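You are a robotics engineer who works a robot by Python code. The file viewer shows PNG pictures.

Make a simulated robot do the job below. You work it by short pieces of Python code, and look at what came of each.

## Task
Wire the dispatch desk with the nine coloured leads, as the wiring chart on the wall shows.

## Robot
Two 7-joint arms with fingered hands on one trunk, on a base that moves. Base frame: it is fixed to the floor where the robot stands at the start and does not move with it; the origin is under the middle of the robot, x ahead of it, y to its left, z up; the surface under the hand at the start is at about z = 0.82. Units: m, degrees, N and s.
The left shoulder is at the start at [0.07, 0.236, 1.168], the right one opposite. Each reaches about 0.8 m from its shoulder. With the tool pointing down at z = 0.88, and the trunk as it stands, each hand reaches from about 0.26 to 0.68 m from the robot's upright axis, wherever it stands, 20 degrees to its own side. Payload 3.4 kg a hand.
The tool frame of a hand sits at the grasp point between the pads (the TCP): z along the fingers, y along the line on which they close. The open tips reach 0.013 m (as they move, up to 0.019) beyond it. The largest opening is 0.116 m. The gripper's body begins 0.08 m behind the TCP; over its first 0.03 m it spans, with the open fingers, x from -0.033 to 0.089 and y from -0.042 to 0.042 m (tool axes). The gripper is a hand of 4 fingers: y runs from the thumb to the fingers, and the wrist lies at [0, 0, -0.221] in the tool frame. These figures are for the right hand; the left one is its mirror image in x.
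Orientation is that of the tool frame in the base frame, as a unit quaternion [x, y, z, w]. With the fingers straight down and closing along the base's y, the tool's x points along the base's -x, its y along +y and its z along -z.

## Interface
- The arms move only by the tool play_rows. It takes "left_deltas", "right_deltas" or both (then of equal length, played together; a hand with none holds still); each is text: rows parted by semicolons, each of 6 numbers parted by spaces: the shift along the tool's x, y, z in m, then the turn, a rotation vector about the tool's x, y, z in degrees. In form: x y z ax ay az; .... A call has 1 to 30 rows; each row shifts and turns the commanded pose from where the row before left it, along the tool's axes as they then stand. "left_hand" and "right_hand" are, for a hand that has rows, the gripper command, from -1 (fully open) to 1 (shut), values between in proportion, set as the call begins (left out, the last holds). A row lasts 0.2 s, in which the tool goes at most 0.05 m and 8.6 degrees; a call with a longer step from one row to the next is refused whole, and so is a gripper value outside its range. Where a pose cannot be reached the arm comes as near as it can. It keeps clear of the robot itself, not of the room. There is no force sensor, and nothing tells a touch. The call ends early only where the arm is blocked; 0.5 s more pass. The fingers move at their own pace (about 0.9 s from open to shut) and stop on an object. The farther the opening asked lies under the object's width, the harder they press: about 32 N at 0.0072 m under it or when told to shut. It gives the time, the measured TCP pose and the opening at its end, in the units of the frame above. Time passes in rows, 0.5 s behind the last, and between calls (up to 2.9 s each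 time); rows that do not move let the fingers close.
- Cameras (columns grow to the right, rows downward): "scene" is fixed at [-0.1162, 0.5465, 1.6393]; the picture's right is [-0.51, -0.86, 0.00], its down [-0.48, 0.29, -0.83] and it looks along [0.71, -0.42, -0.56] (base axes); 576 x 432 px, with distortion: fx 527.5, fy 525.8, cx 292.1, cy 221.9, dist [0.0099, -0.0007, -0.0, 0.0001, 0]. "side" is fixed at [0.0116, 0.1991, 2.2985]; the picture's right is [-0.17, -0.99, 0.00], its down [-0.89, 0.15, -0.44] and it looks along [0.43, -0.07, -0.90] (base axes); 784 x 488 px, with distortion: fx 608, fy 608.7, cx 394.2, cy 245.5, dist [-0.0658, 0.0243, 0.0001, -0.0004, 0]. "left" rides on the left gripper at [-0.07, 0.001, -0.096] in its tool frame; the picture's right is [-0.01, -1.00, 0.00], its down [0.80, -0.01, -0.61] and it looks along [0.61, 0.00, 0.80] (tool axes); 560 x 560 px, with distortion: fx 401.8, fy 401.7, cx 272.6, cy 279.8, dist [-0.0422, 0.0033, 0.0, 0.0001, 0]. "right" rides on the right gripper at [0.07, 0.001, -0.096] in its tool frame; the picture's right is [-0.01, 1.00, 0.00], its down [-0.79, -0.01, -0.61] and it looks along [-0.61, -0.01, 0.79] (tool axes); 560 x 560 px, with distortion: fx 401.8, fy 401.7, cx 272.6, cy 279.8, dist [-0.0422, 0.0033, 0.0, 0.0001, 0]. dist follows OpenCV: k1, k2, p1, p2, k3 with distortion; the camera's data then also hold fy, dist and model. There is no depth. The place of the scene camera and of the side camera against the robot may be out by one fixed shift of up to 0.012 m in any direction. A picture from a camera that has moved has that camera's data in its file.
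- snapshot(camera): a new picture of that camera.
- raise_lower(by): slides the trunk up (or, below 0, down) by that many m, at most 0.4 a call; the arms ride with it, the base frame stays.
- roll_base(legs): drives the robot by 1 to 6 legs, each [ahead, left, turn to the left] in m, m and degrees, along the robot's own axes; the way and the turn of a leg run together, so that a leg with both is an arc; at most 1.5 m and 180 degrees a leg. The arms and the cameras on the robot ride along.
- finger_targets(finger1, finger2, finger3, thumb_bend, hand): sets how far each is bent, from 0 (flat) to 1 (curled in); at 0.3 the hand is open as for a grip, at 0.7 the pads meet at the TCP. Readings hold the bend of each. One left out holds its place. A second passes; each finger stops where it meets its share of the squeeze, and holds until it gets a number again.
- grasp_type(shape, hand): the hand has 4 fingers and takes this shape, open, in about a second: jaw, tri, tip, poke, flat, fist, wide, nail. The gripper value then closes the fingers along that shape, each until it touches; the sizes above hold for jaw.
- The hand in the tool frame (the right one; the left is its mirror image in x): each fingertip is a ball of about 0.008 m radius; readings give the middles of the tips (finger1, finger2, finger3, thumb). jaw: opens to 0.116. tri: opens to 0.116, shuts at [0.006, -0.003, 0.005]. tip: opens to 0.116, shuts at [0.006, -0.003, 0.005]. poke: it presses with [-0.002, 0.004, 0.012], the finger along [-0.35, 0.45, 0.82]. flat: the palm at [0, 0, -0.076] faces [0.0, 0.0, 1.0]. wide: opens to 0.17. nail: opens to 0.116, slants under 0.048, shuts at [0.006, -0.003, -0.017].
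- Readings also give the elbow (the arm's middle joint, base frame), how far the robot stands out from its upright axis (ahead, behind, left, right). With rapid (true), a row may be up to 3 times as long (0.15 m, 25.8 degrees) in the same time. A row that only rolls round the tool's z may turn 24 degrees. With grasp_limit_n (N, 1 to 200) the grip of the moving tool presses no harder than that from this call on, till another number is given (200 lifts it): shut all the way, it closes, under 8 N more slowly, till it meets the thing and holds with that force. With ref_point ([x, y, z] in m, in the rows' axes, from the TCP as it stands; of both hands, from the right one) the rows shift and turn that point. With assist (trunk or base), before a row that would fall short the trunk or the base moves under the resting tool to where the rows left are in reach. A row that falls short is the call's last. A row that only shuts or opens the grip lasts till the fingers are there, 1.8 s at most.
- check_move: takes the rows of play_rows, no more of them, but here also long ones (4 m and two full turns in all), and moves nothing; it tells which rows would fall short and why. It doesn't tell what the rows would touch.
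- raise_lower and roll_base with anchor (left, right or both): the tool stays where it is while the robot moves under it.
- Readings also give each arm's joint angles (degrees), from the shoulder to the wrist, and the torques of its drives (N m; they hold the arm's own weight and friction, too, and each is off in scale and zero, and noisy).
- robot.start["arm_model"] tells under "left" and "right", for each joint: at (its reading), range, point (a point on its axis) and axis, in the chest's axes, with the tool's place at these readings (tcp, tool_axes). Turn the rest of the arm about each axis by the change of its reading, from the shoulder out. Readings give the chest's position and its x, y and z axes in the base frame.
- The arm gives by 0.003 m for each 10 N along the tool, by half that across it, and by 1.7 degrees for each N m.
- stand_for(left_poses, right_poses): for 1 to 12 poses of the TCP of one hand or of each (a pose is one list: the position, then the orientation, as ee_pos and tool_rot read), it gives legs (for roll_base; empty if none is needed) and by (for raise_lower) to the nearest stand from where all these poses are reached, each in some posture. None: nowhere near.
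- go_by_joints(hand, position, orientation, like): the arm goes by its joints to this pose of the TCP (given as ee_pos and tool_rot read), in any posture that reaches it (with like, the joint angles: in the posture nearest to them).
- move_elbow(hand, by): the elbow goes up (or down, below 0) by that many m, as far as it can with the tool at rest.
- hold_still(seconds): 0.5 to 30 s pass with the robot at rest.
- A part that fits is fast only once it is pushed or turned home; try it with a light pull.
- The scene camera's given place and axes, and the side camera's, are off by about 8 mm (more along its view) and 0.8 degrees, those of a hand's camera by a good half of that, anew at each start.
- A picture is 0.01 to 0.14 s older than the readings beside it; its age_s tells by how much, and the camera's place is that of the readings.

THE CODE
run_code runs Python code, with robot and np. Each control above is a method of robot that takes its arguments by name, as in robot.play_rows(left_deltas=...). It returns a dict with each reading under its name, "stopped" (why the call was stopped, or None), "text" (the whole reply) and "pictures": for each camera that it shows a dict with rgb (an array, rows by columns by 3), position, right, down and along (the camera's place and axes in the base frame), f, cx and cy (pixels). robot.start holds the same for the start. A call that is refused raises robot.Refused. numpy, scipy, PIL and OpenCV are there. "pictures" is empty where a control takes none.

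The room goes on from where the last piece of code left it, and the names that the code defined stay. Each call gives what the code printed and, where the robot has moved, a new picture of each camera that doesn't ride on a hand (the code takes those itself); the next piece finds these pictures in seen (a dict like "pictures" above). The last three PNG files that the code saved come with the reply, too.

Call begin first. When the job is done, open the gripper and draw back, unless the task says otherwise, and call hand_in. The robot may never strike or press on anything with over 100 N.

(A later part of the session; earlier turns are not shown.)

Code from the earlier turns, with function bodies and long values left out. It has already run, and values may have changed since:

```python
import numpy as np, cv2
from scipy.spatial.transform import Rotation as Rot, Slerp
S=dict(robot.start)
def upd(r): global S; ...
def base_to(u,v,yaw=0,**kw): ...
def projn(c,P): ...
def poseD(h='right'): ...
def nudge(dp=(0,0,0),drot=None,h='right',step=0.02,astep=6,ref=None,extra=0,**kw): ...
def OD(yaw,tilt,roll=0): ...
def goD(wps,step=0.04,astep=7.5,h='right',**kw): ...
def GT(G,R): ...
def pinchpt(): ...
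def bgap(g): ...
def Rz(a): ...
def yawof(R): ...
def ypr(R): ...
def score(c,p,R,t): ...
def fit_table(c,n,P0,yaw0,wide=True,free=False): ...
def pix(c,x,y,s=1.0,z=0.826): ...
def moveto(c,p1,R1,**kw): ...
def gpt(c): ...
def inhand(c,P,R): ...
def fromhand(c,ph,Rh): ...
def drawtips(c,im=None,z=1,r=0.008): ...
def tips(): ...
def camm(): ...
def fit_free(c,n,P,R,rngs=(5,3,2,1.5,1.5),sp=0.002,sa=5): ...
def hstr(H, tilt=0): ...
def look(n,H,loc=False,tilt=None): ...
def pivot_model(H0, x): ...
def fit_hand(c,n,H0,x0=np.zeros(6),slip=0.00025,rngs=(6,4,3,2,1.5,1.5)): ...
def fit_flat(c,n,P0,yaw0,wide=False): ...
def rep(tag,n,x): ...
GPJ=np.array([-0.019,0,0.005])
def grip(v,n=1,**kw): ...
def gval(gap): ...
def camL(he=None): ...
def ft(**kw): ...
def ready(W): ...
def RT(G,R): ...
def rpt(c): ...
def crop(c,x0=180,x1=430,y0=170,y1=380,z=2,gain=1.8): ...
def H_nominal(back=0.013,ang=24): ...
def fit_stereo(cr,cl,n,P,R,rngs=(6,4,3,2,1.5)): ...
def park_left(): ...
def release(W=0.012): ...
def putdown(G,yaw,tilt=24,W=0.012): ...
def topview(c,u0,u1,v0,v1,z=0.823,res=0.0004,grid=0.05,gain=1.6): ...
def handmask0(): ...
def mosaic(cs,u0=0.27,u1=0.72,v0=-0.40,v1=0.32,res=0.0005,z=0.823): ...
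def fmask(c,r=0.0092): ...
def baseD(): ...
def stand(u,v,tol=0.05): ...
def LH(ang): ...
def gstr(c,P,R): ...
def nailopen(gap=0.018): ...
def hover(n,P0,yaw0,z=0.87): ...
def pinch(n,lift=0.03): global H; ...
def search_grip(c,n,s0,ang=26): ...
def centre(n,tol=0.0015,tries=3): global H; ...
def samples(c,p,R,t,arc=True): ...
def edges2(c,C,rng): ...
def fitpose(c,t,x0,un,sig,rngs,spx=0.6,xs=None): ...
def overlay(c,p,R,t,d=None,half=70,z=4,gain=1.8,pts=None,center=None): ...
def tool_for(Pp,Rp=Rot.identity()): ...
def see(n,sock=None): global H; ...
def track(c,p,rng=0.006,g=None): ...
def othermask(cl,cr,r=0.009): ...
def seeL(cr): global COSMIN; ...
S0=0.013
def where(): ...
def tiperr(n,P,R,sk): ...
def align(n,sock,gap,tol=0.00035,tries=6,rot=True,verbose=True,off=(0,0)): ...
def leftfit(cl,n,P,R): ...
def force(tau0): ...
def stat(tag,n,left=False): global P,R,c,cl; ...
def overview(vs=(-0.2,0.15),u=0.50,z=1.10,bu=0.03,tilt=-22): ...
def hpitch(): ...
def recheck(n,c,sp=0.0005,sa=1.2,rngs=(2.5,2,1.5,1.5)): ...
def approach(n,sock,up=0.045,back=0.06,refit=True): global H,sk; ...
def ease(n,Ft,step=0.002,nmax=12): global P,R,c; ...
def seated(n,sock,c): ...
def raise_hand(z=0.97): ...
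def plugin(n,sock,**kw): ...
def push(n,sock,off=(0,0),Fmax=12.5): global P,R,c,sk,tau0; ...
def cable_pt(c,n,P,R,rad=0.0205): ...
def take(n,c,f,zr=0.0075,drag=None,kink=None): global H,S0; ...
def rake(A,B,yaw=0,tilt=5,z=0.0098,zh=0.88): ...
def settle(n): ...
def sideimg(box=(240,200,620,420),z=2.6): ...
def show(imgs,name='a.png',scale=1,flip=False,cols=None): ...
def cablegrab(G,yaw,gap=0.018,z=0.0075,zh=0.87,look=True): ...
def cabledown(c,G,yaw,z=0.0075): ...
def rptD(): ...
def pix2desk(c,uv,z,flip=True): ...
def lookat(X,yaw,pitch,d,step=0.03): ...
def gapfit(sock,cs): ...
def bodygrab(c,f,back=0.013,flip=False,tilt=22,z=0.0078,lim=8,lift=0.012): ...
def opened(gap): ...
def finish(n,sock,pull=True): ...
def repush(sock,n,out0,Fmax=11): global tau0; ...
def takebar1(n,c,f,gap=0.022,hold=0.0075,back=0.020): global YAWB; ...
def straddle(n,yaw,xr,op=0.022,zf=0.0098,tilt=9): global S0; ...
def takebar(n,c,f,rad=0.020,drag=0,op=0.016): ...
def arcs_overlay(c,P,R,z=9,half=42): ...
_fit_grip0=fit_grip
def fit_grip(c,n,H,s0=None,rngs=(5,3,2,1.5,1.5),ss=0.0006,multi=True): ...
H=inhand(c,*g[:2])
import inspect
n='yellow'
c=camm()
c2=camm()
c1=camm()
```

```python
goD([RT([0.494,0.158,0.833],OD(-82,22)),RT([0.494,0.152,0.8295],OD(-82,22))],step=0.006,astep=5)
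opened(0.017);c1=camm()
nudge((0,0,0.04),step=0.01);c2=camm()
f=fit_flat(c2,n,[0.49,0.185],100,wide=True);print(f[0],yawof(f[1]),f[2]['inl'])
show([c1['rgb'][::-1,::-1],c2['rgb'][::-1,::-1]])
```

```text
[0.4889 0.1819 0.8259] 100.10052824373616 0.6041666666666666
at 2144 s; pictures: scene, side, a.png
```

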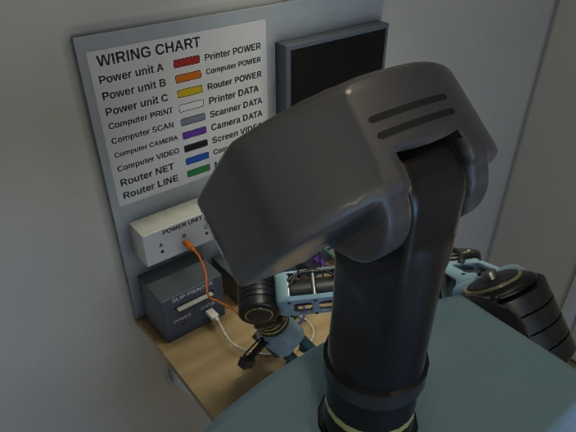

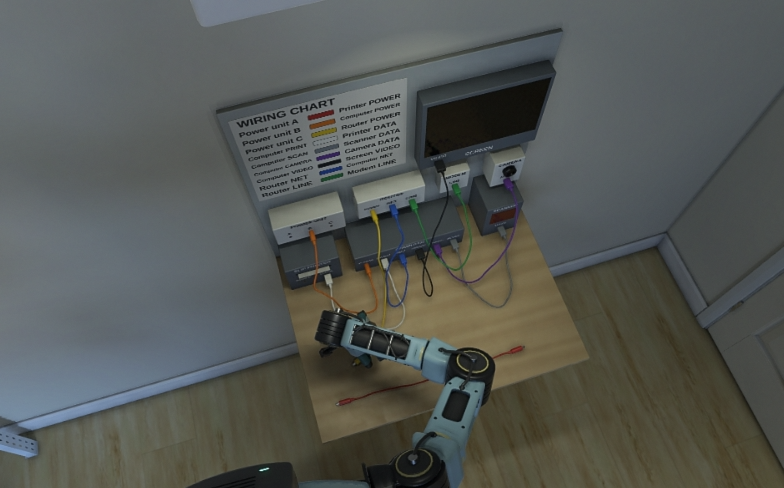

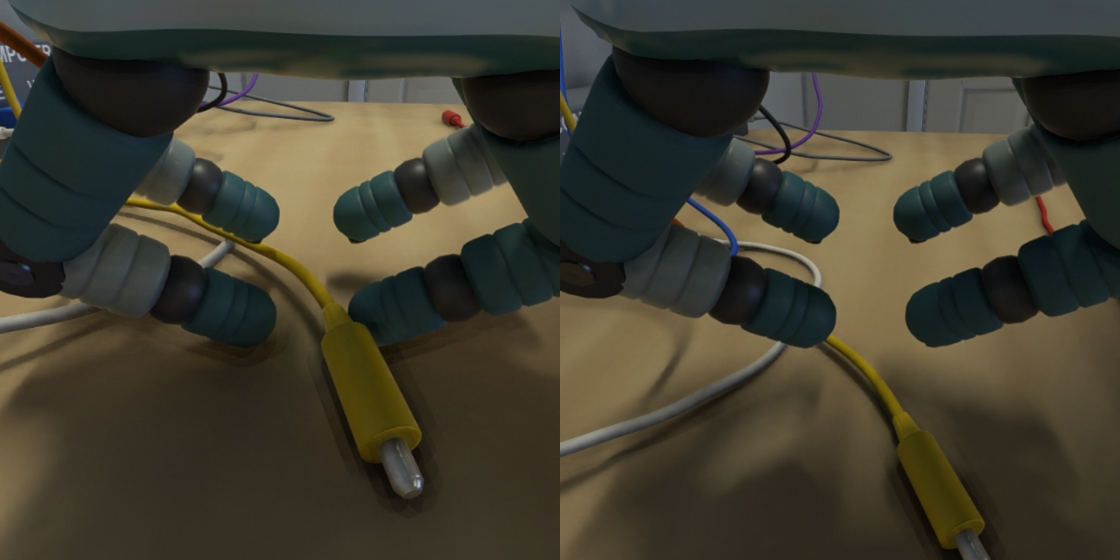

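```python
a_=pix2desk(c2,(405,530),0.826);b_=pix2desk(c2,(342,418),0.826);print(a_,b_)
d=a_-b_;y0=np.degrees(np.arctan2(d[1],d[0]))
f=fit_flat(c2,n,a_[:2],y0,wide=True);print(f[0],yawof(f[1]),f[2]['inl'])
print([j['range'] for j in robot.start['arm_model']['right']['joints']] if 'joints' in robot.start['arm_model']['right'] else robot.start['arm_model']['right'])
print([pix2desk(c2,p,0.823).round(3) for p in [(330,400),(310,372),(290,352),(270,340)]])
```

```text
[0.4686 0.1801] [0.4846 0.1467]
[0.4689 0.1815 0.8259] 115.08014146445194 0.9788359788359788
{'at': [104.41, 7.36, -70.71, 57.37, 91.13, -115.27, -37.3], 'range': [[-66.0, 170.0], [-23.0, 147.0], [-147.0, 147.0], [2.0, 144.0], [-164.0, 164.0], [-115.0, 115.0], [-172.0, 172.0]], 'point': [[0.0669, -0.1706, 0.0001], [0.0669, -0.2375, 0.0], [0.1456, -0.248, 0.0204], [0.3304, -0.2458, 0.0782], [0.4061, -0.1936, 0.1206], [0.5188, -0.0452, 0.2094], [0.519, -0.0451, 0.1544]], 'axis': [[0.0, -1.0, -0.0012], [0.2515, 0.0012, -0.9679], [0.9599, -0.1284, 0.2492], [-0.2783, -0.3287, 0.9025], [0.5461, 0.7188, 0.4302], [0.7955, -0.606, 0.0026], [0.0043, 0.0014, -1.0]], 'slides': [False, False, False, False, False, False, False], 'tcp': [0.5198, -0.0449, -0.012], 'tool_axes': [[-1.0, 0.0001, -0.0043], [0.0, 1.0, 0.0014], [0.0043, 0.0014, -1.0]]}
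[array([0.489, 0.137]), array([0.497, 0.124]), array([0.505, 0.114]), array([0.515, 0.107])]
at 2144 s; pictures: none, as the robot has not moved
```

```python
p,r=poseD()
goD([(np.array([p[0]-0.02,p[1],0.97]),r),(np.array([0.45,0.14,1.0]),OD(-30,12))])
base_to(0.05,0.30,anchor='right')
goD([(np.array([0.45,0.14,1.0]),OD(40,12))])
base_to(0.05,0.17,anchor='right')
c,f=hover(n,[0.4689,0.1815],115)
G,a=cable_pt(c,n,f[0],f[1],rad=0.02);print(G,a)
show([overlay(c,f[0],f[1],'bar',half=70,z=3,pts=[projn(c,G)],center=projn(c,f[0]+f[1].apply([-0.025,0,0]))),c['rgb'][::-1,::-1]])
```

```text
hover [0.4678 0.181  0.826 ] 115.1 inl 0.95 q [61.0, 28.0, -85.0, 87.1, 84.1, -68.1, -150.7]
[0.4949 0.1298 0.8259] 8.0
at 2159 s; pictures: scene, side, a.png
```

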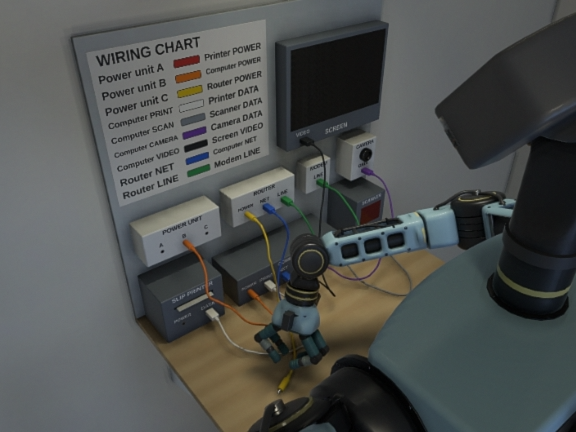

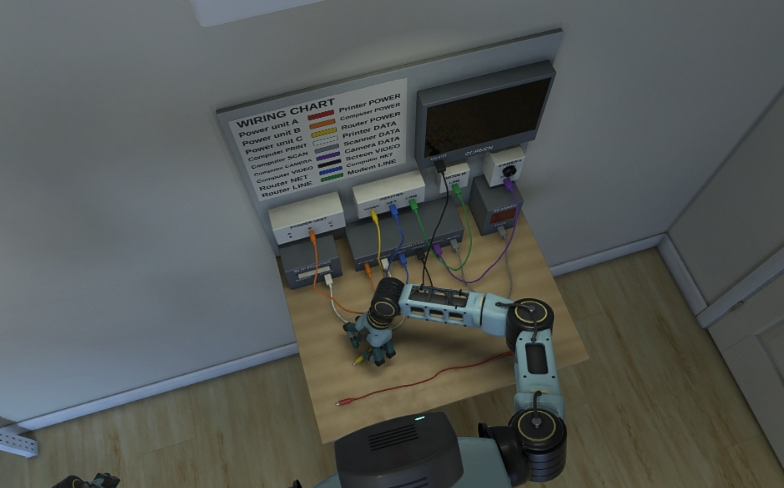

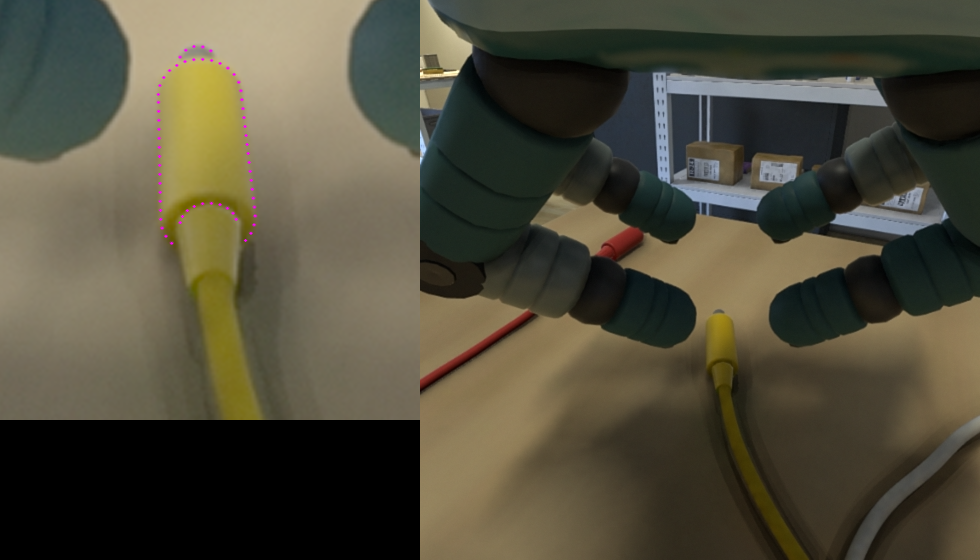

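```python
ims=takebar(n,c,f)
ims+=settle(n)
show(ims)
```

```text
kink 8.0 xr [0.0575 0.0577] [[19.0, 6.1, -17.7], [-19.3, 4.9, -17.2], [-19.8, -5.0, -16.7], [18.9, -5.1, -18.3]]
centre q [12.1  0.5  0.2] ypr(27) [ 3.1 -1.  -0.1] lat 0.5 0.86 79 z 0.8294
[[-18.7, 15.0, 4.7], [-19.7, -14.7, 4.0]]
centre q [12.  -0.1 -0.7] ypr(27) [ 2.6 -5.6 -0.1] lat -0.1 0.88 67 z 0.8295
at 2170 s; pictures: scene, side, a.png
```

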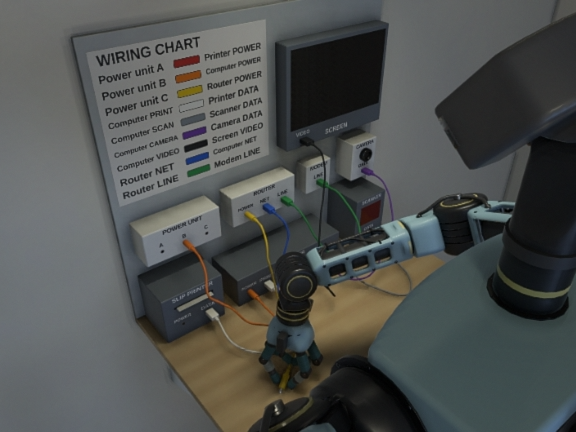

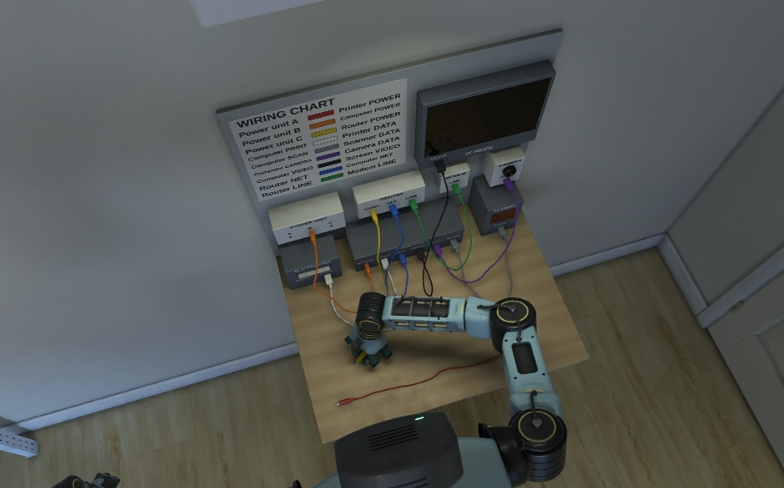

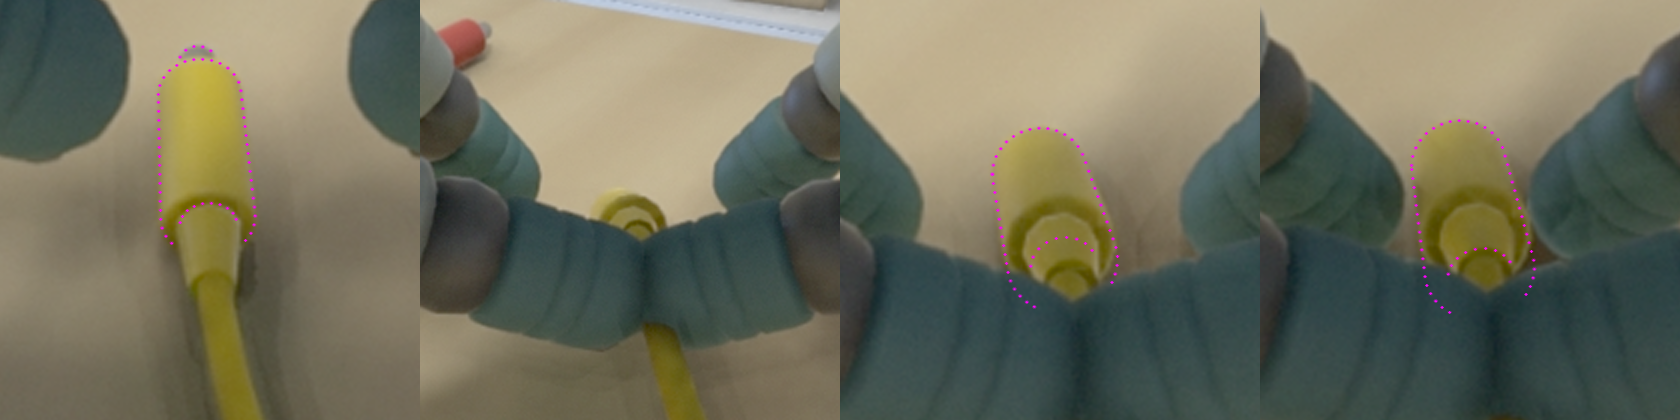

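```python
def gridfit(c,n,H0,pitches=(-6,-3,0,3,6,9,12,15),dzs=(-0.001,0,0.001,0.002,0.003)):
    res=[]
    q0=H0[1].inv().apply(H0[0]-GPJ)
    for dp in pitches:
        for dz in dzs:
            Rh=H0[1]*Rot.from_euler('y',dp,degrees=True)
            g=_fit_grip0(c,n,(GPJ+Rh.apply([q0[0],q0[1],dz]),Rh),S0,(2.5,2,1.5),0.0006,False)
            res.append(g)
    res.sort(key=lambda r:-(r[2]['N']+0.5*r[2]['narc']))
    return res
c=camm();res=gridfit(c,n,H)
for g in res[:8]: print(gstr(c,*g[:2]),round(g[2]['inl'],2),g[2]['N'],g[2]['narc'])
show([overlay(c,g[0],g[1],'bar',half=50,z=4) for g in res[:3]])
```

```text
q [12.   0.1  1.1] ypr(27) [ 1.   5.5 -0.1] 0.95 74 18
q [12.   0.1  1.1] ypr(27) [ 1.   5.5 -0.2] 0.95 73 18
q [12.   0.2  1.1] ypr(27) [ 1.2  5.5 -0.2] 0.96 72 18
q [12.   0.2  1.1] ypr(27) [ 1.1  5.5 -0.2] 0.95 71 18
q [12.   0.2  1.1] ypr(27) [ 1.2  5.5 -0.2] 0.95 71 18
q [12.   0.2  1.1] ypr(27) [ 1.1  5.6 -0.2] 0.95 71 18
q [12.   0.2  1.1] ypr(27) [ 1.1  5.6 -0.2] 0.95 71 18
q [12.1  0.2  1.8] ypr(27) [ 1.3  9.8 -0.3] 0.83 62 17
at 2170 s; pictures: a.png
```

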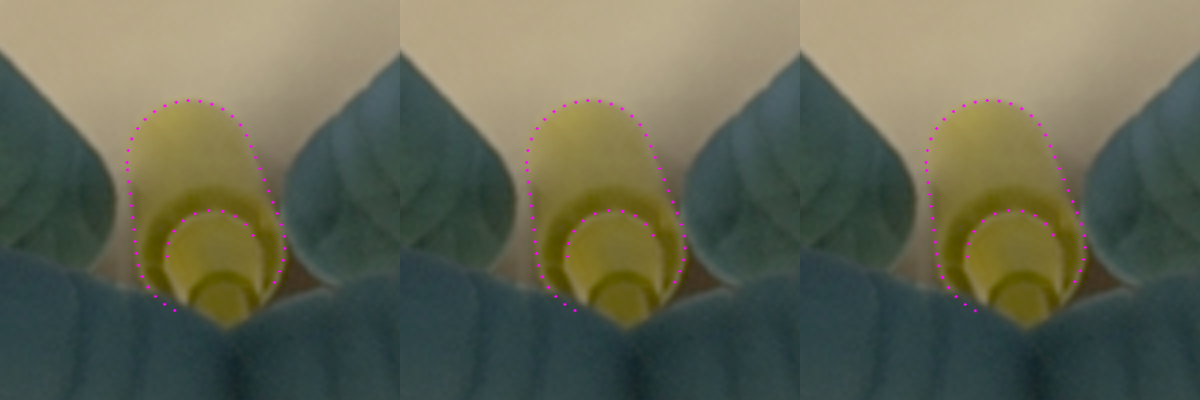

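```python
H=inhand(c,*res[0][:2])
ims=pinch(n)
upd(robot.hold_still(seconds=4))
c=camm();res=gridfit(c,n,H,pitches=(-6,-3,0,3,6),dzs=(-0.001,0,0.001,0.002));g=res[0];H=inhand(c,*g[:2])
print(gstr(c,*g[:2]),round(g[2]['inl'],2),g[2]['N'],g[2]['narc'],tips())
show(ims+[overlay(c,g[0],g[1],'bar',half=50,z=4)])
```

```text
held q [12.1  0.4 -0. ] ypr(27) [ 0.4  6.2 -0.2] 1.0 33 [[19.0, 6.1, -17.7], [-18.2, 11.8, 5.4], [-19.4, -10.7, 6.7], [18.9, -5.1, -18.3]]
q [12.1  0.4  1.4] ypr(27) [ 0.2 14.4 -0.2] 0.82 36 8 [[19.0, 6.1, -17.7], [-18.2, 11.8, 5.4], [-19.4, -10.7, 6.7], [18.9, -5.1, -18.3]]
at 2176 s; pictures: scene, side, a.png
```

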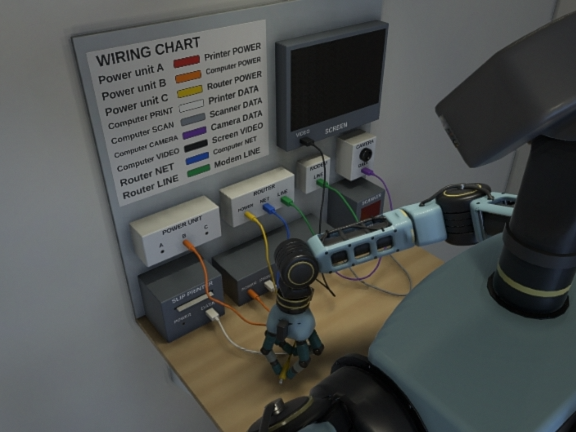

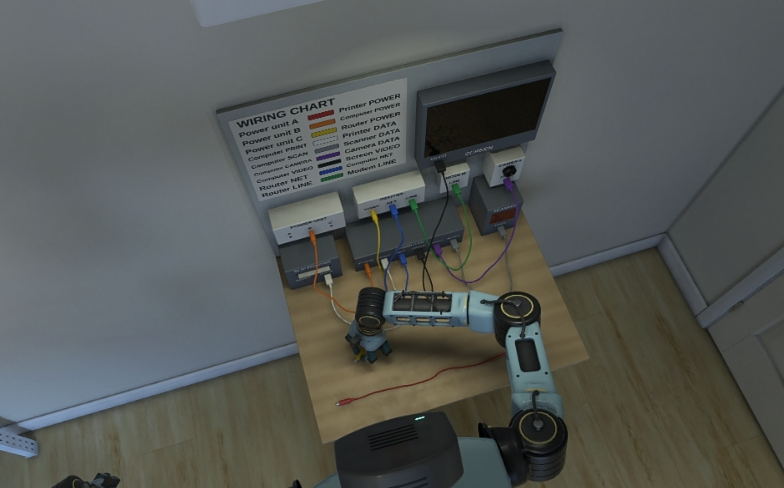

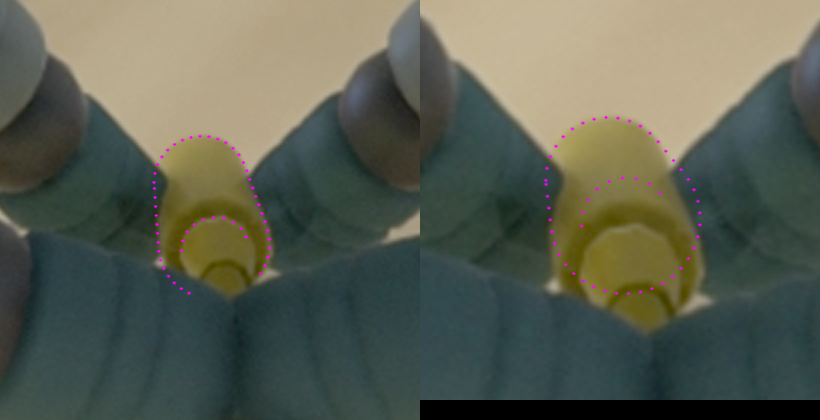

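```python
for g in res[:10]: print(gstr(c,*g[:2]),round(g[2]['inl'],2),g[2]['N'],g[2]['narc'])
g=max(res,key=lambda r:r[2]['N']*r[2]['inl']+r[2]['narc']);H=inhand(c,*g[:2]);print('->',gstr(c,*g[:2]))
upd(robot.hold_still(seconds=6))
c,g=see(n);print(gstr(c,*g[:2]),round(g[2]['inl'],2),g[2]['N'],g[2]['narc'],tips())
show([overlay(c,g[0],g[1],'bar',half=50,z=4)])
```

```text
q [12.1  0.4  1.4] ypr(27) [ 0.2 14.4 -0.2] 0.82 36 8
q [12.1  0.4 -0. ] ypr(27) [ 0.4  6.2 -0.2] 1.0 33 12
q [12.1  0.4 -0. ] ypr(27) [ 0.4  6.2 -0.2] 1.0 33 12
q [12.1  0.4 -0. ] ypr(27) [ 0.4  6.2 -0.2] 1.0 33 12
q [12.1  0.4 -0. ] ypr(27) [ 0.4  6.1 -0.2] 1.0 32 12
q [12.1  0.4 -0. ] ypr(27) [ 0.4  6.2 -0.2] 1.0 32 12
q [12.1  0.4 -0.1] ypr(27) [ 0.4  6.2 -0.2] 1.0 32 12
q [12.1  0.4 -0. ] ypr(27) [ 0.4  6.2 -0.2] 1.0 32 12
q [12.1  0.3  0.7] ypr(27) [ 0.6 10.3 -0.2] 0.94 31 9
q [12.1  0.3  0.7] ypr(27) [ 0.7 10.4 -0.2] 0.91 30 9
-> q [12.1  0.4 -0. ] ypr(27) [ 0.4  6.2 -0.2]
q [12.1  0.4 -0. ] ypr(27) [ 0.4  6.2 -0.2] 1.0 33 12 [[19.0, 6.1, -17.7], [-18.2, 11.8, 5.4], [-19.4, -10.7, 6.7], [18.9, -5.1, -18.3]]
at 2182 s; pictures: scene, side, a.png
```

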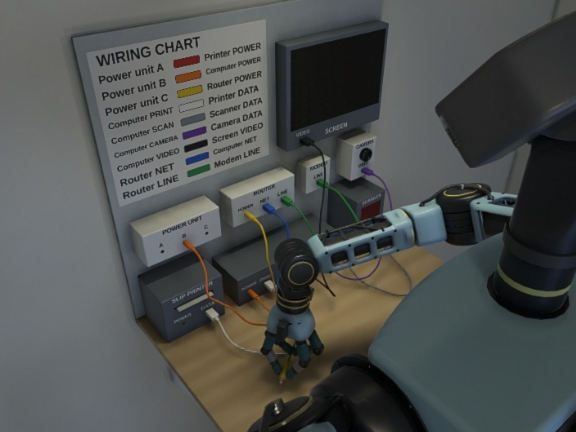

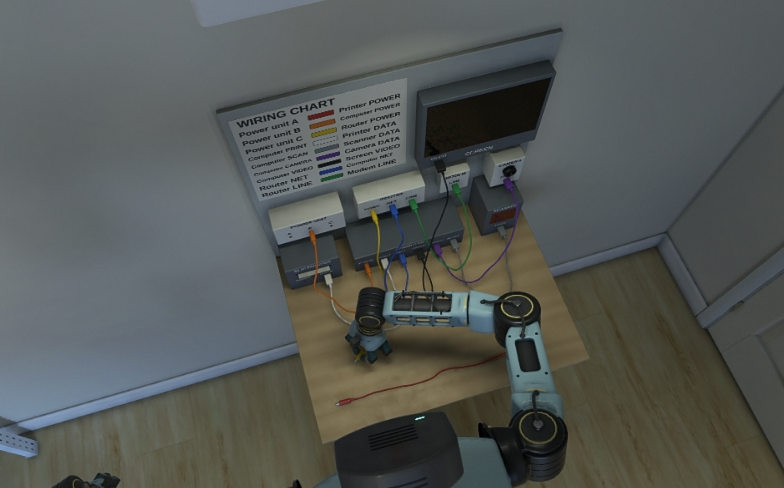

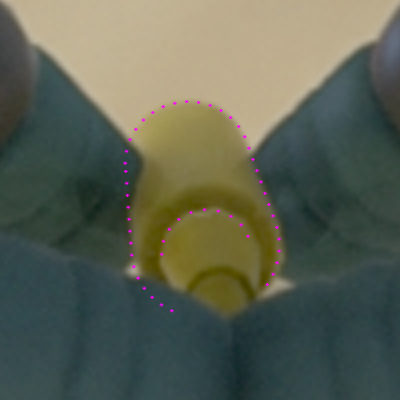

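```python
Rp=lambda y:Rz(y)
goD([tool_for([0.47,0.185,0.90],Rz(110)),tool_for([0.51,0.195,0.95],Rz(70)),tool_for([0.55,0.18,0.99],Rz(30))],step=0.02,astep=6)
base_to(0.08,0.33,anchor='right')
goD([tool_for([0.60,0.15,1.025],Rz(0))],step=0.02,astep=6)
base_to(0.175,0.33,anchor='right')
c,g=see(n);print(gstr(c,*g[:2]),round(g[2]['inl'],2),g[2]['N'],g[2]['narc'],tips(),S['right_joint angles'])
show([overlay(c,g[0],g[1],'bar',half=50,z=4),c['rgb'][::-1,::-1]])
```

```text
q [12.1  0.4 -0.3] ypr(27) [ 0.3  7.1 -0.2] 1.0 32 12 [[19.0, 6.1, -17.7], [-18.2, 11.8, 5.4], [-19.4, -10.7, 6.7], [18.9, -5.1, -18.3]] [54.8, 61.5, -66.3, 142.0, 41.9, -88.9, -15.6]
at 2194 s; pictures: scene, side, a.png
```

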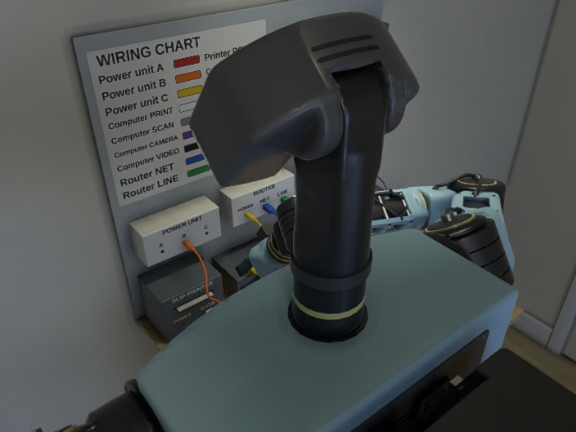

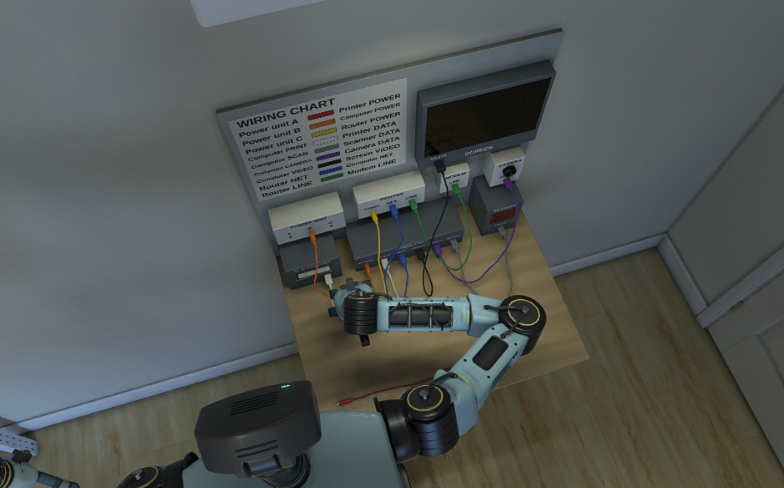

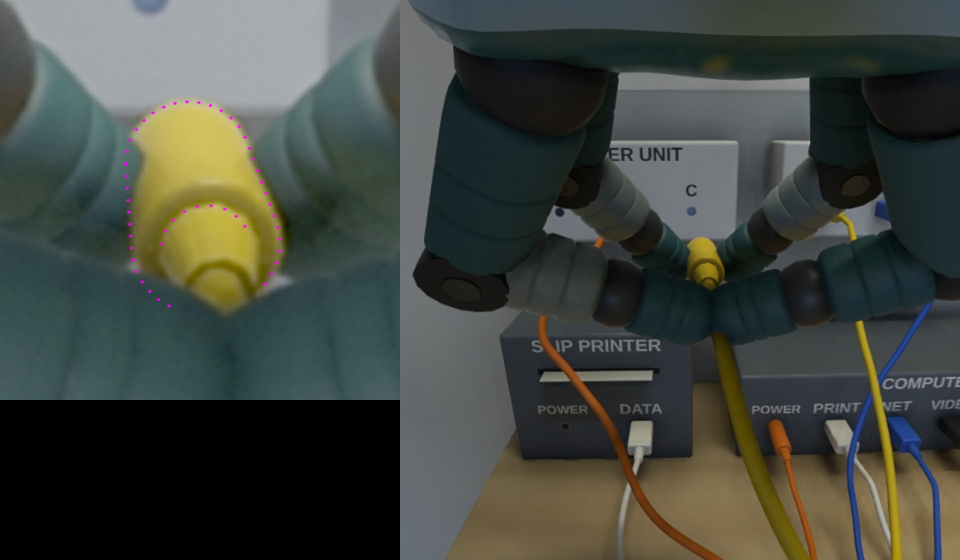

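```python
a,c,g=approach(n,'C',up=0.015,back=0.06)
show(a)
```

```text
high q [12.1  0.4 -0.3] ypr(27) [ 0.3  7.1 -0.2] -> q [12.1  0.4 -0.3] ypr(27) [ 0.4  7.2 -0.2] 1.0 33 13 q [59.1, 52.2, -64.8, 121.2, 44.1, -83.4, -27.4]
align 3 n 6 gap 20.6 tip err [-0.08  0.58] ang [ 0.  -0.3 -0.3]
near dtip [0.   0.04 0.14] q [12.1  0.4 -0.3] ypr(27) [ 0.4  7.  -0.2] 1.0 33 13
at 2198 s; pictures: scene, side, a.png
```

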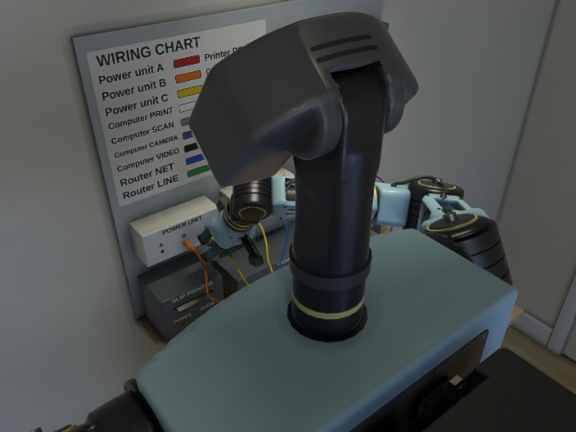

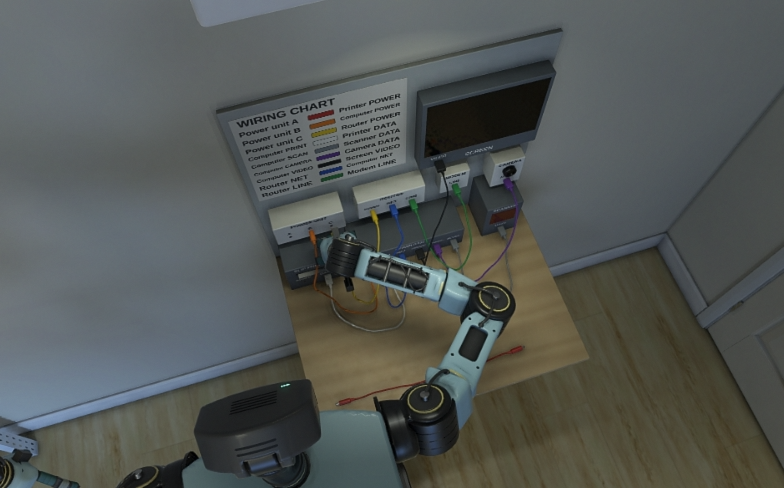

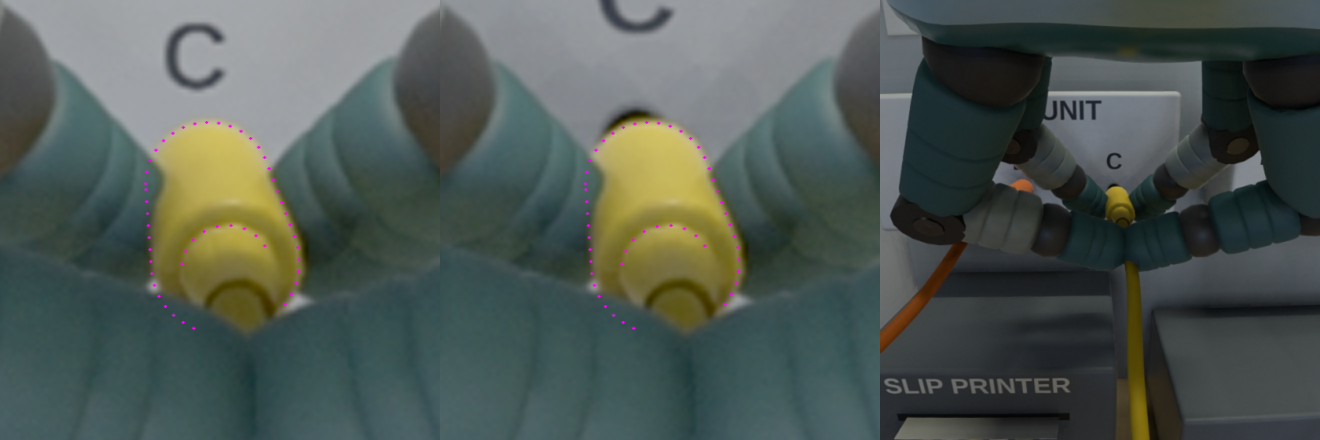

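```python
show(plugin(n,'C'))
```

```text
align 1 n 6 gap 14.9 tip err [ 0.18 -0.3 ] ang [ 0.  -0.2 -0.2]
11.0(-0.1,-0.6)F1 9.4(0.1,0.0)F2 8.7(-0.3,0.0)F2 7.6(-0.1,0.2)F4 6.2(-0.1,0.7)F5 5.8(0.0,0.3)F5 5.1(0.0,0.5)F8 4.0(0.1,0.7)F10 3.7(0.1,0.7)F11 0.4(0.1,-0.1)F8 SNAP -0.7(0.0,0.4)F10 -0.9(0.0,0.3)F12 OK
-0.7/F9 -0.4/F6 -0.2/F2 0.1/F-1 0.8/F-4
pull gave mm 1.6
0.6/F-2 0.3/F1 -0.1/F5
C yellow out by mm -1.09 inl 0.57 58 labels 1
at 2213 s; pictures: scene, side, a.png
```

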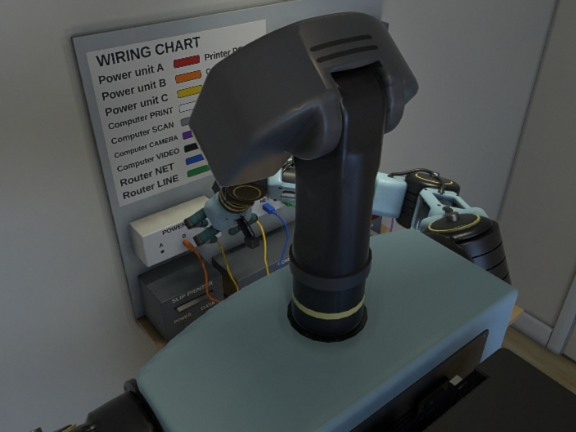

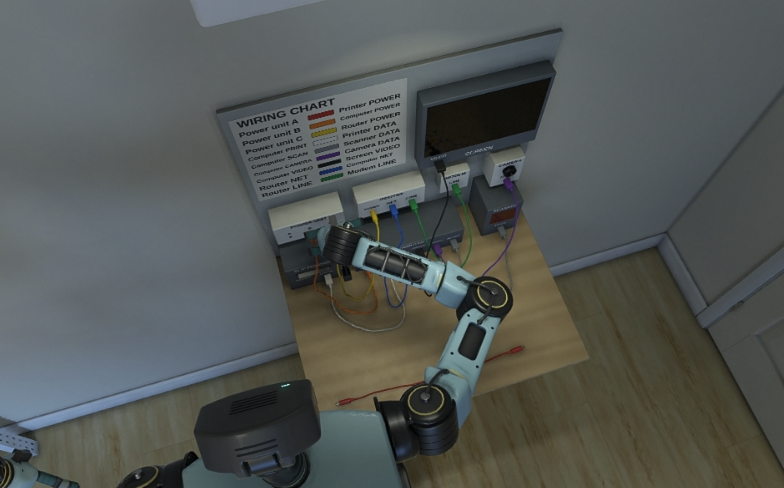

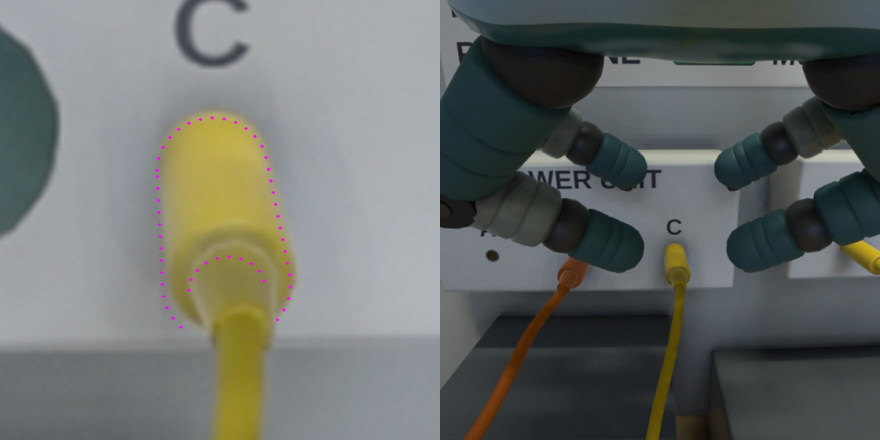

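```python
nudge((-0.07,0,0.04))
p,r=poseD()
base_to(0.10,0.33)
goD([(np.array([0.47,0.18,1.04]),OD(10,15))])
base_to(-0.04,0.33)
n='red'
c,f=hover(n,[0.384,0.248],90)
G,a=cable_pt(c,n,f[0],f[1],rad=0.02);print(G,a)
show([overlay(c,f[0],f[1],'bar',half=70,z=3,pts=[projn(c,G)],center=projn(c,f[0]+f[1].apply([-0.025,0,0]))),c['rgb'][::-1,::-1]])
```

```text
hover [0.3859 0.2446 0.826 ] 88.8 inl 0.95 q [47.3, 48.0, -71.7, 103.8, 74.1, -65.3, -131.5]
[0.3833 0.1867 0.8259] -4.0
at 2224 s; pictures: scene, side, a.png
```

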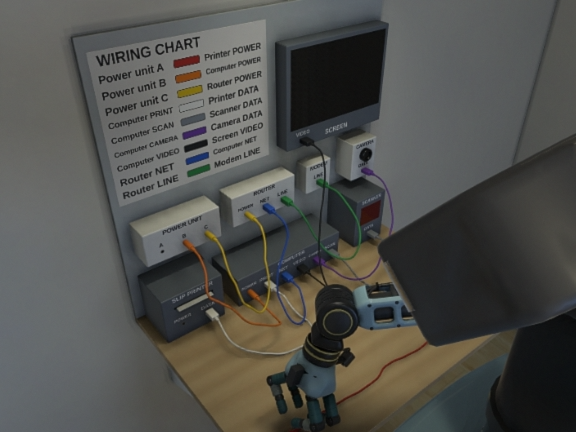

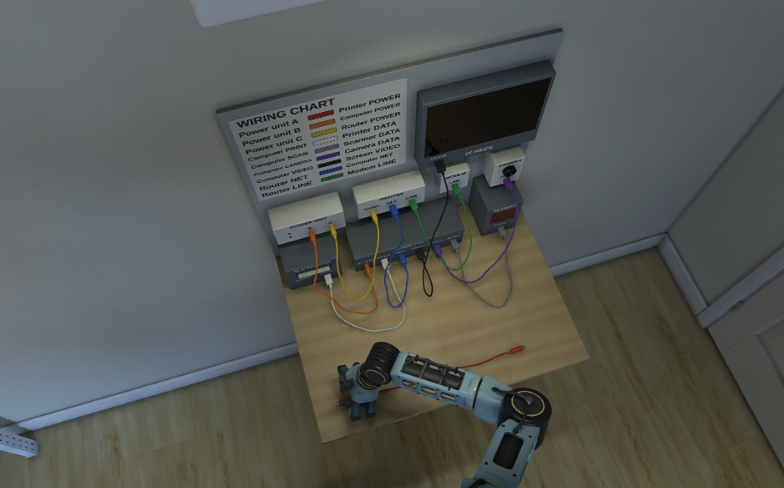

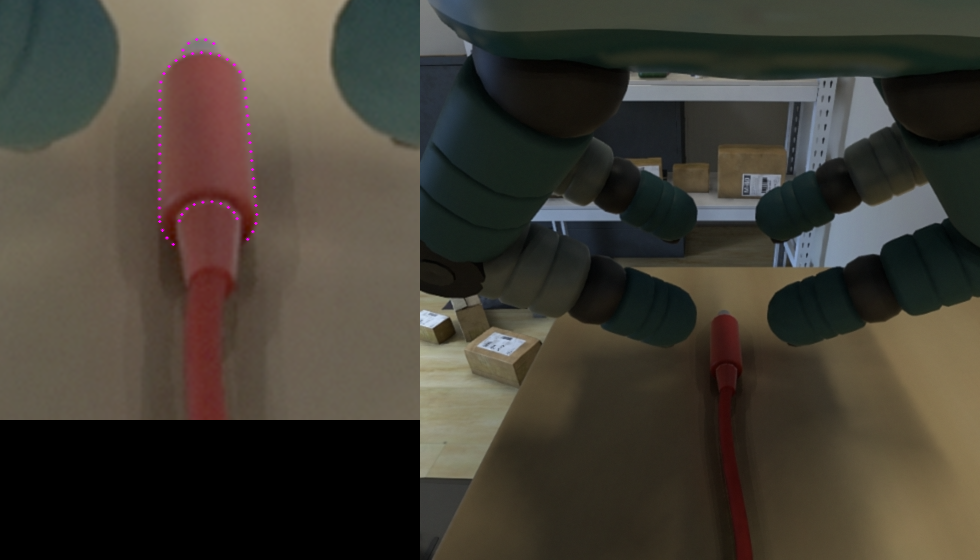

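```python
def bestfit(c,n,H0,**kw):
    res=gridfit(c,n,H0,**kw);return max(res,key=lambda r:r[2]['N']*r[2]['inl']+r[2]['narc'])
ims=takebar(n,c,f)
ims+=settle(n)
c=camm();g=bestfit(c,n,H,pitches=(-9,-6,-3,0,3,6,9,12));H=inhand(c,*g[:2])
print(gstr(c,*g[:2]),round(g[2]['inl'],2),g[2]['N'],g[2]['narc'])
show(ims[1:]+[overlay(c,g[0],g[1],'bar',half=50,z=4)])
```

```text
kink -4.0 xr [0.0576 0.0576] [[19.2, 6.9, -16.7], [-18.9, 4.4, -17.0], [-19.4, -5.1, -17.2], [19.3, -5.0, -18.7]]
centre q [12.2 -8.4  1.6] ypr(27) [-10.    0.2   0.2] lat -8.3 0.96 71 z 0.8298
[[-18.5, 16.2, 3.6], [-18.2, -16.1, 4.7]]
centre q [12.1 -2.1  1.2] ypr(27) [0.3 0.6 0. ] lat -2.1 0.85 72 z 0.8301
q [12.1 -2.1  1.2] ypr(27) [0.4 0.7 0. ] 0.88 75 18
at 2234 s; pictures: scene, side, a.png
```

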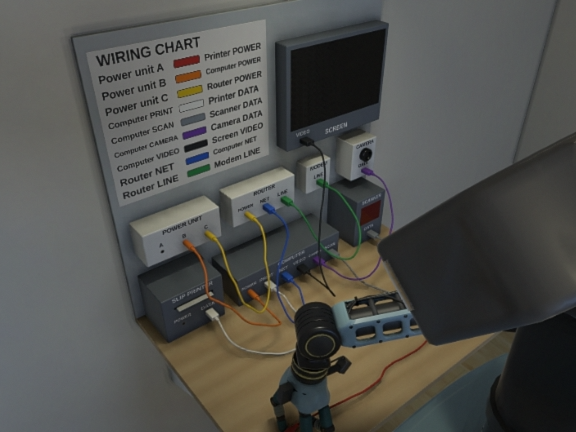

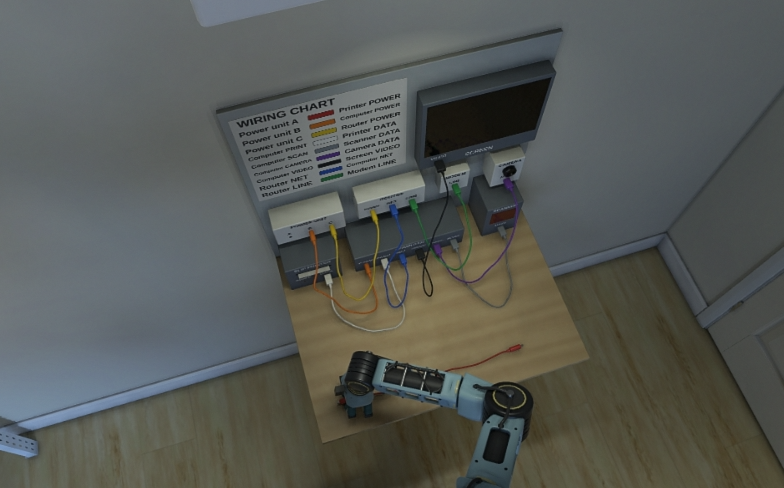

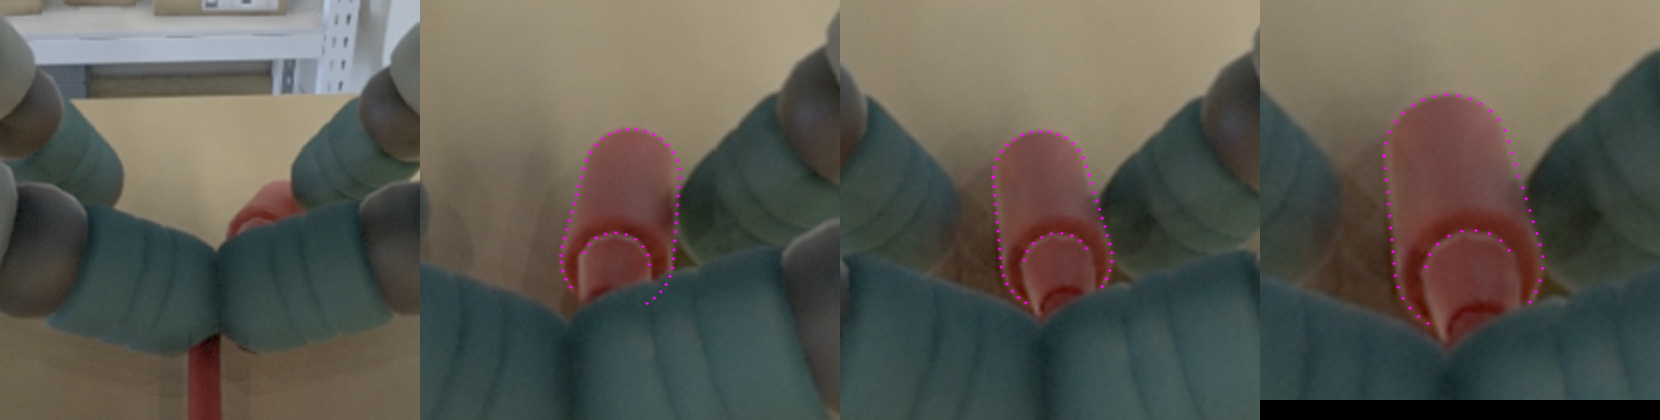

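```python
b=bgap(0.0119-0.0015);ft(finger2=b,finger3=b);print(tips())
c=camm();g=bestfit(c,n,H,pitches=(-6,-3,0,3,6));H=inhand(c,*g[:2])
print(gstr(c,*g[:2]),round(g[2]['inl'],2),g[2]['N'],g[2]['narc'])
ims=[overlay(c,g[0],g[1],'bar',half=50,z=4)]
q=H[1].inv().apply(H[0]-GPJ)*1000
if 0.5<q[2]<2.0:
    ims+=pinch(n)
    upd(robot.hold_still(seconds=6))
    c,g=see(n);print(gstr(c,*g[:2]),round(g[2]['inl'],2),g[2]['N'],g[2]['narc'],tips());ims.append(overlay(c,g[0],g[1],'bar',half=50,z=4))
show(ims)
```

```text
[[19.2, 6.9, -16.7], [-18.5, 14.4, 3.6], [-19.0, -15.4, 5.0], [18.6, -4.4, -16.6]]
q [12.  -1.2 -0.8] ypr(27) [0.7 7.6 0. ] 0.82 49 17
at 2235 s; pictures: scene, side, a.png
```

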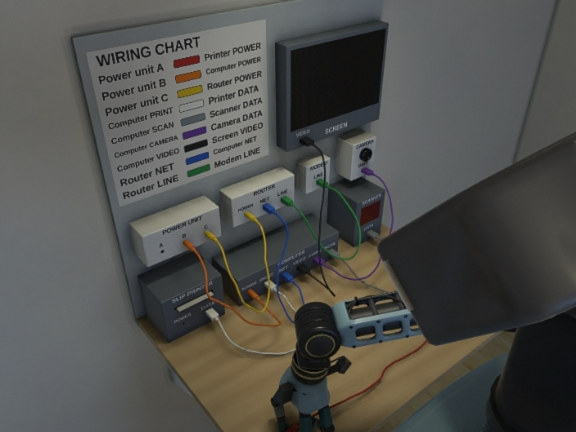

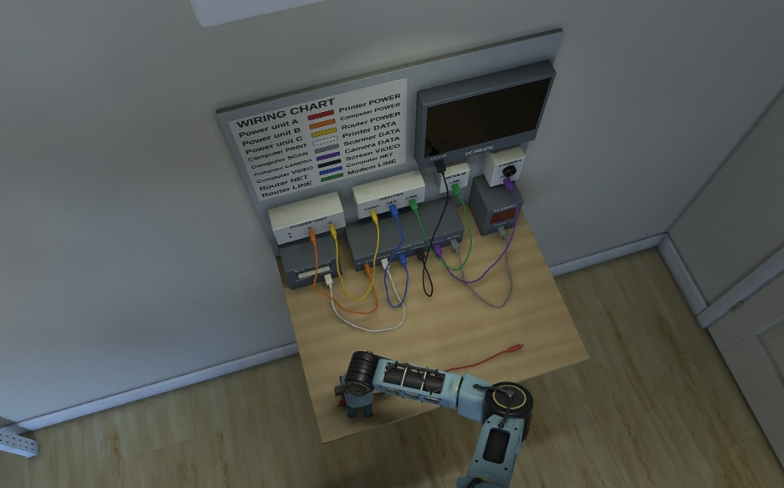

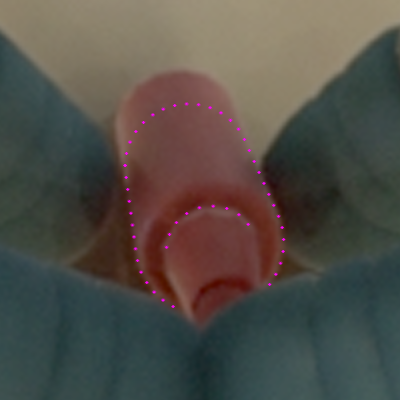

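```python
c=camm();res=gridfit(c,n,H,pitches=(-15,-12,-9,-6,-3,0),dzs=(0,0.001,0.002,0.003,0.004))
res.sort(key=lambda r:-(r[2]['N']*r[2]['inl']+r[2]['narc']))
for g in res[:6]: print(gstr(c,*g[:2]),round(g[2]['inl'],2),g[2]['N'],g[2]['narc'])
g=res[0];H=inhand(c,*g[:2]);print(gpt(c),g[0],tips())
show([overlay(c,g[0],g[1],'bar',half=50,z=4),crop(c,200,410,170,380)])
```

```text
q [12.1 -0.6  1.2] ypr(27) [ 2.7  0.7 -0. ] 0.87 67 17
q [12.2 -0.6  1.2] ypr(27) [2.7 0.7 0. ] 0.87 67 17
q [12.1 -0.6  1.2] ypr(27) [2.7 0.7 0. ] 0.87 67 17
q [12.1 -0.6  1.2] ypr(27) [2.7 0.7 0.1] 0.87 67 17
q [12.1 -0.6  1.2] ypr(27) [2.7 0.7 0.1] 0.87 67 17
q [12.1 -0.6  1.2] ypr(27) [2.7 0.8 0.1] 0.87 67 17
[0.3846 0.2289 0.8301] [0.3852 0.2408 0.8274] [[19.2, 6.9, -16.7], [-18.5, 14.4, 3.6], [-19.0, -15.4, 5.0], [18.6, -4.4, -16.6]]
at 2235 s; pictures: a.png
```

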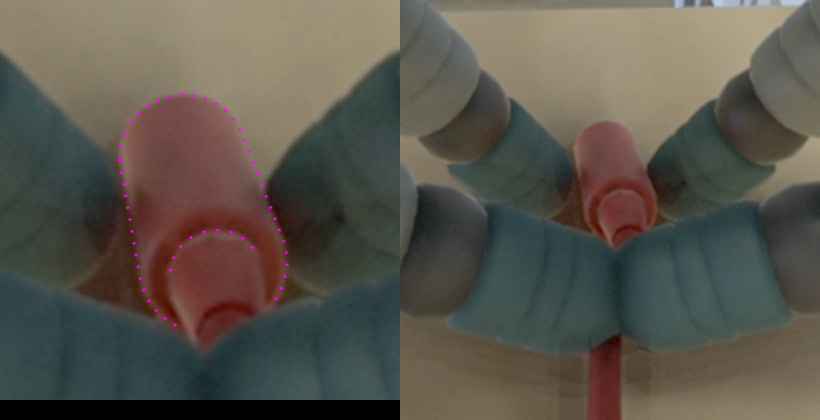

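```python
ims=pinch(n)
upd(robot.hold_still(seconds=6))
c=camm();g=bestfit(c,n,H,pitches=(-6,-3,0,3,6),dzs=(-0.001,0,0.001,0.002));H=inhand(c,*g[:2])
print(gstr(c,*g[:2]),round(g[2]['inl'],2),g[2]['N'],g[2]['narc'],tips());ims.append(overlay(c,g[0],g[1],'bar',half=50,z=4))
show(ims)
```

```text
held q [12.1  0.3  0.3] ypr(27) [ 2.5  1.4 -0. ] 1.0 38 [[19.2, 6.9, -16.7], [-18.2, 11.2, 5.0], [-19.0, -11.9, 6.4], [18.6, -4.4, -16.6]]
q [12.1  0.4  0.4] ypr(27) [ 2.5  1.4 -0. ] 1.0 39 14 [[19.2, 6.9, -16.7], [-18.2, 11.2, 5.0], [-19.0, -11.9, 6.4], [18.6, -4.4, -16.6]]
at 2243 s; pictures: scene, side, a.png
```

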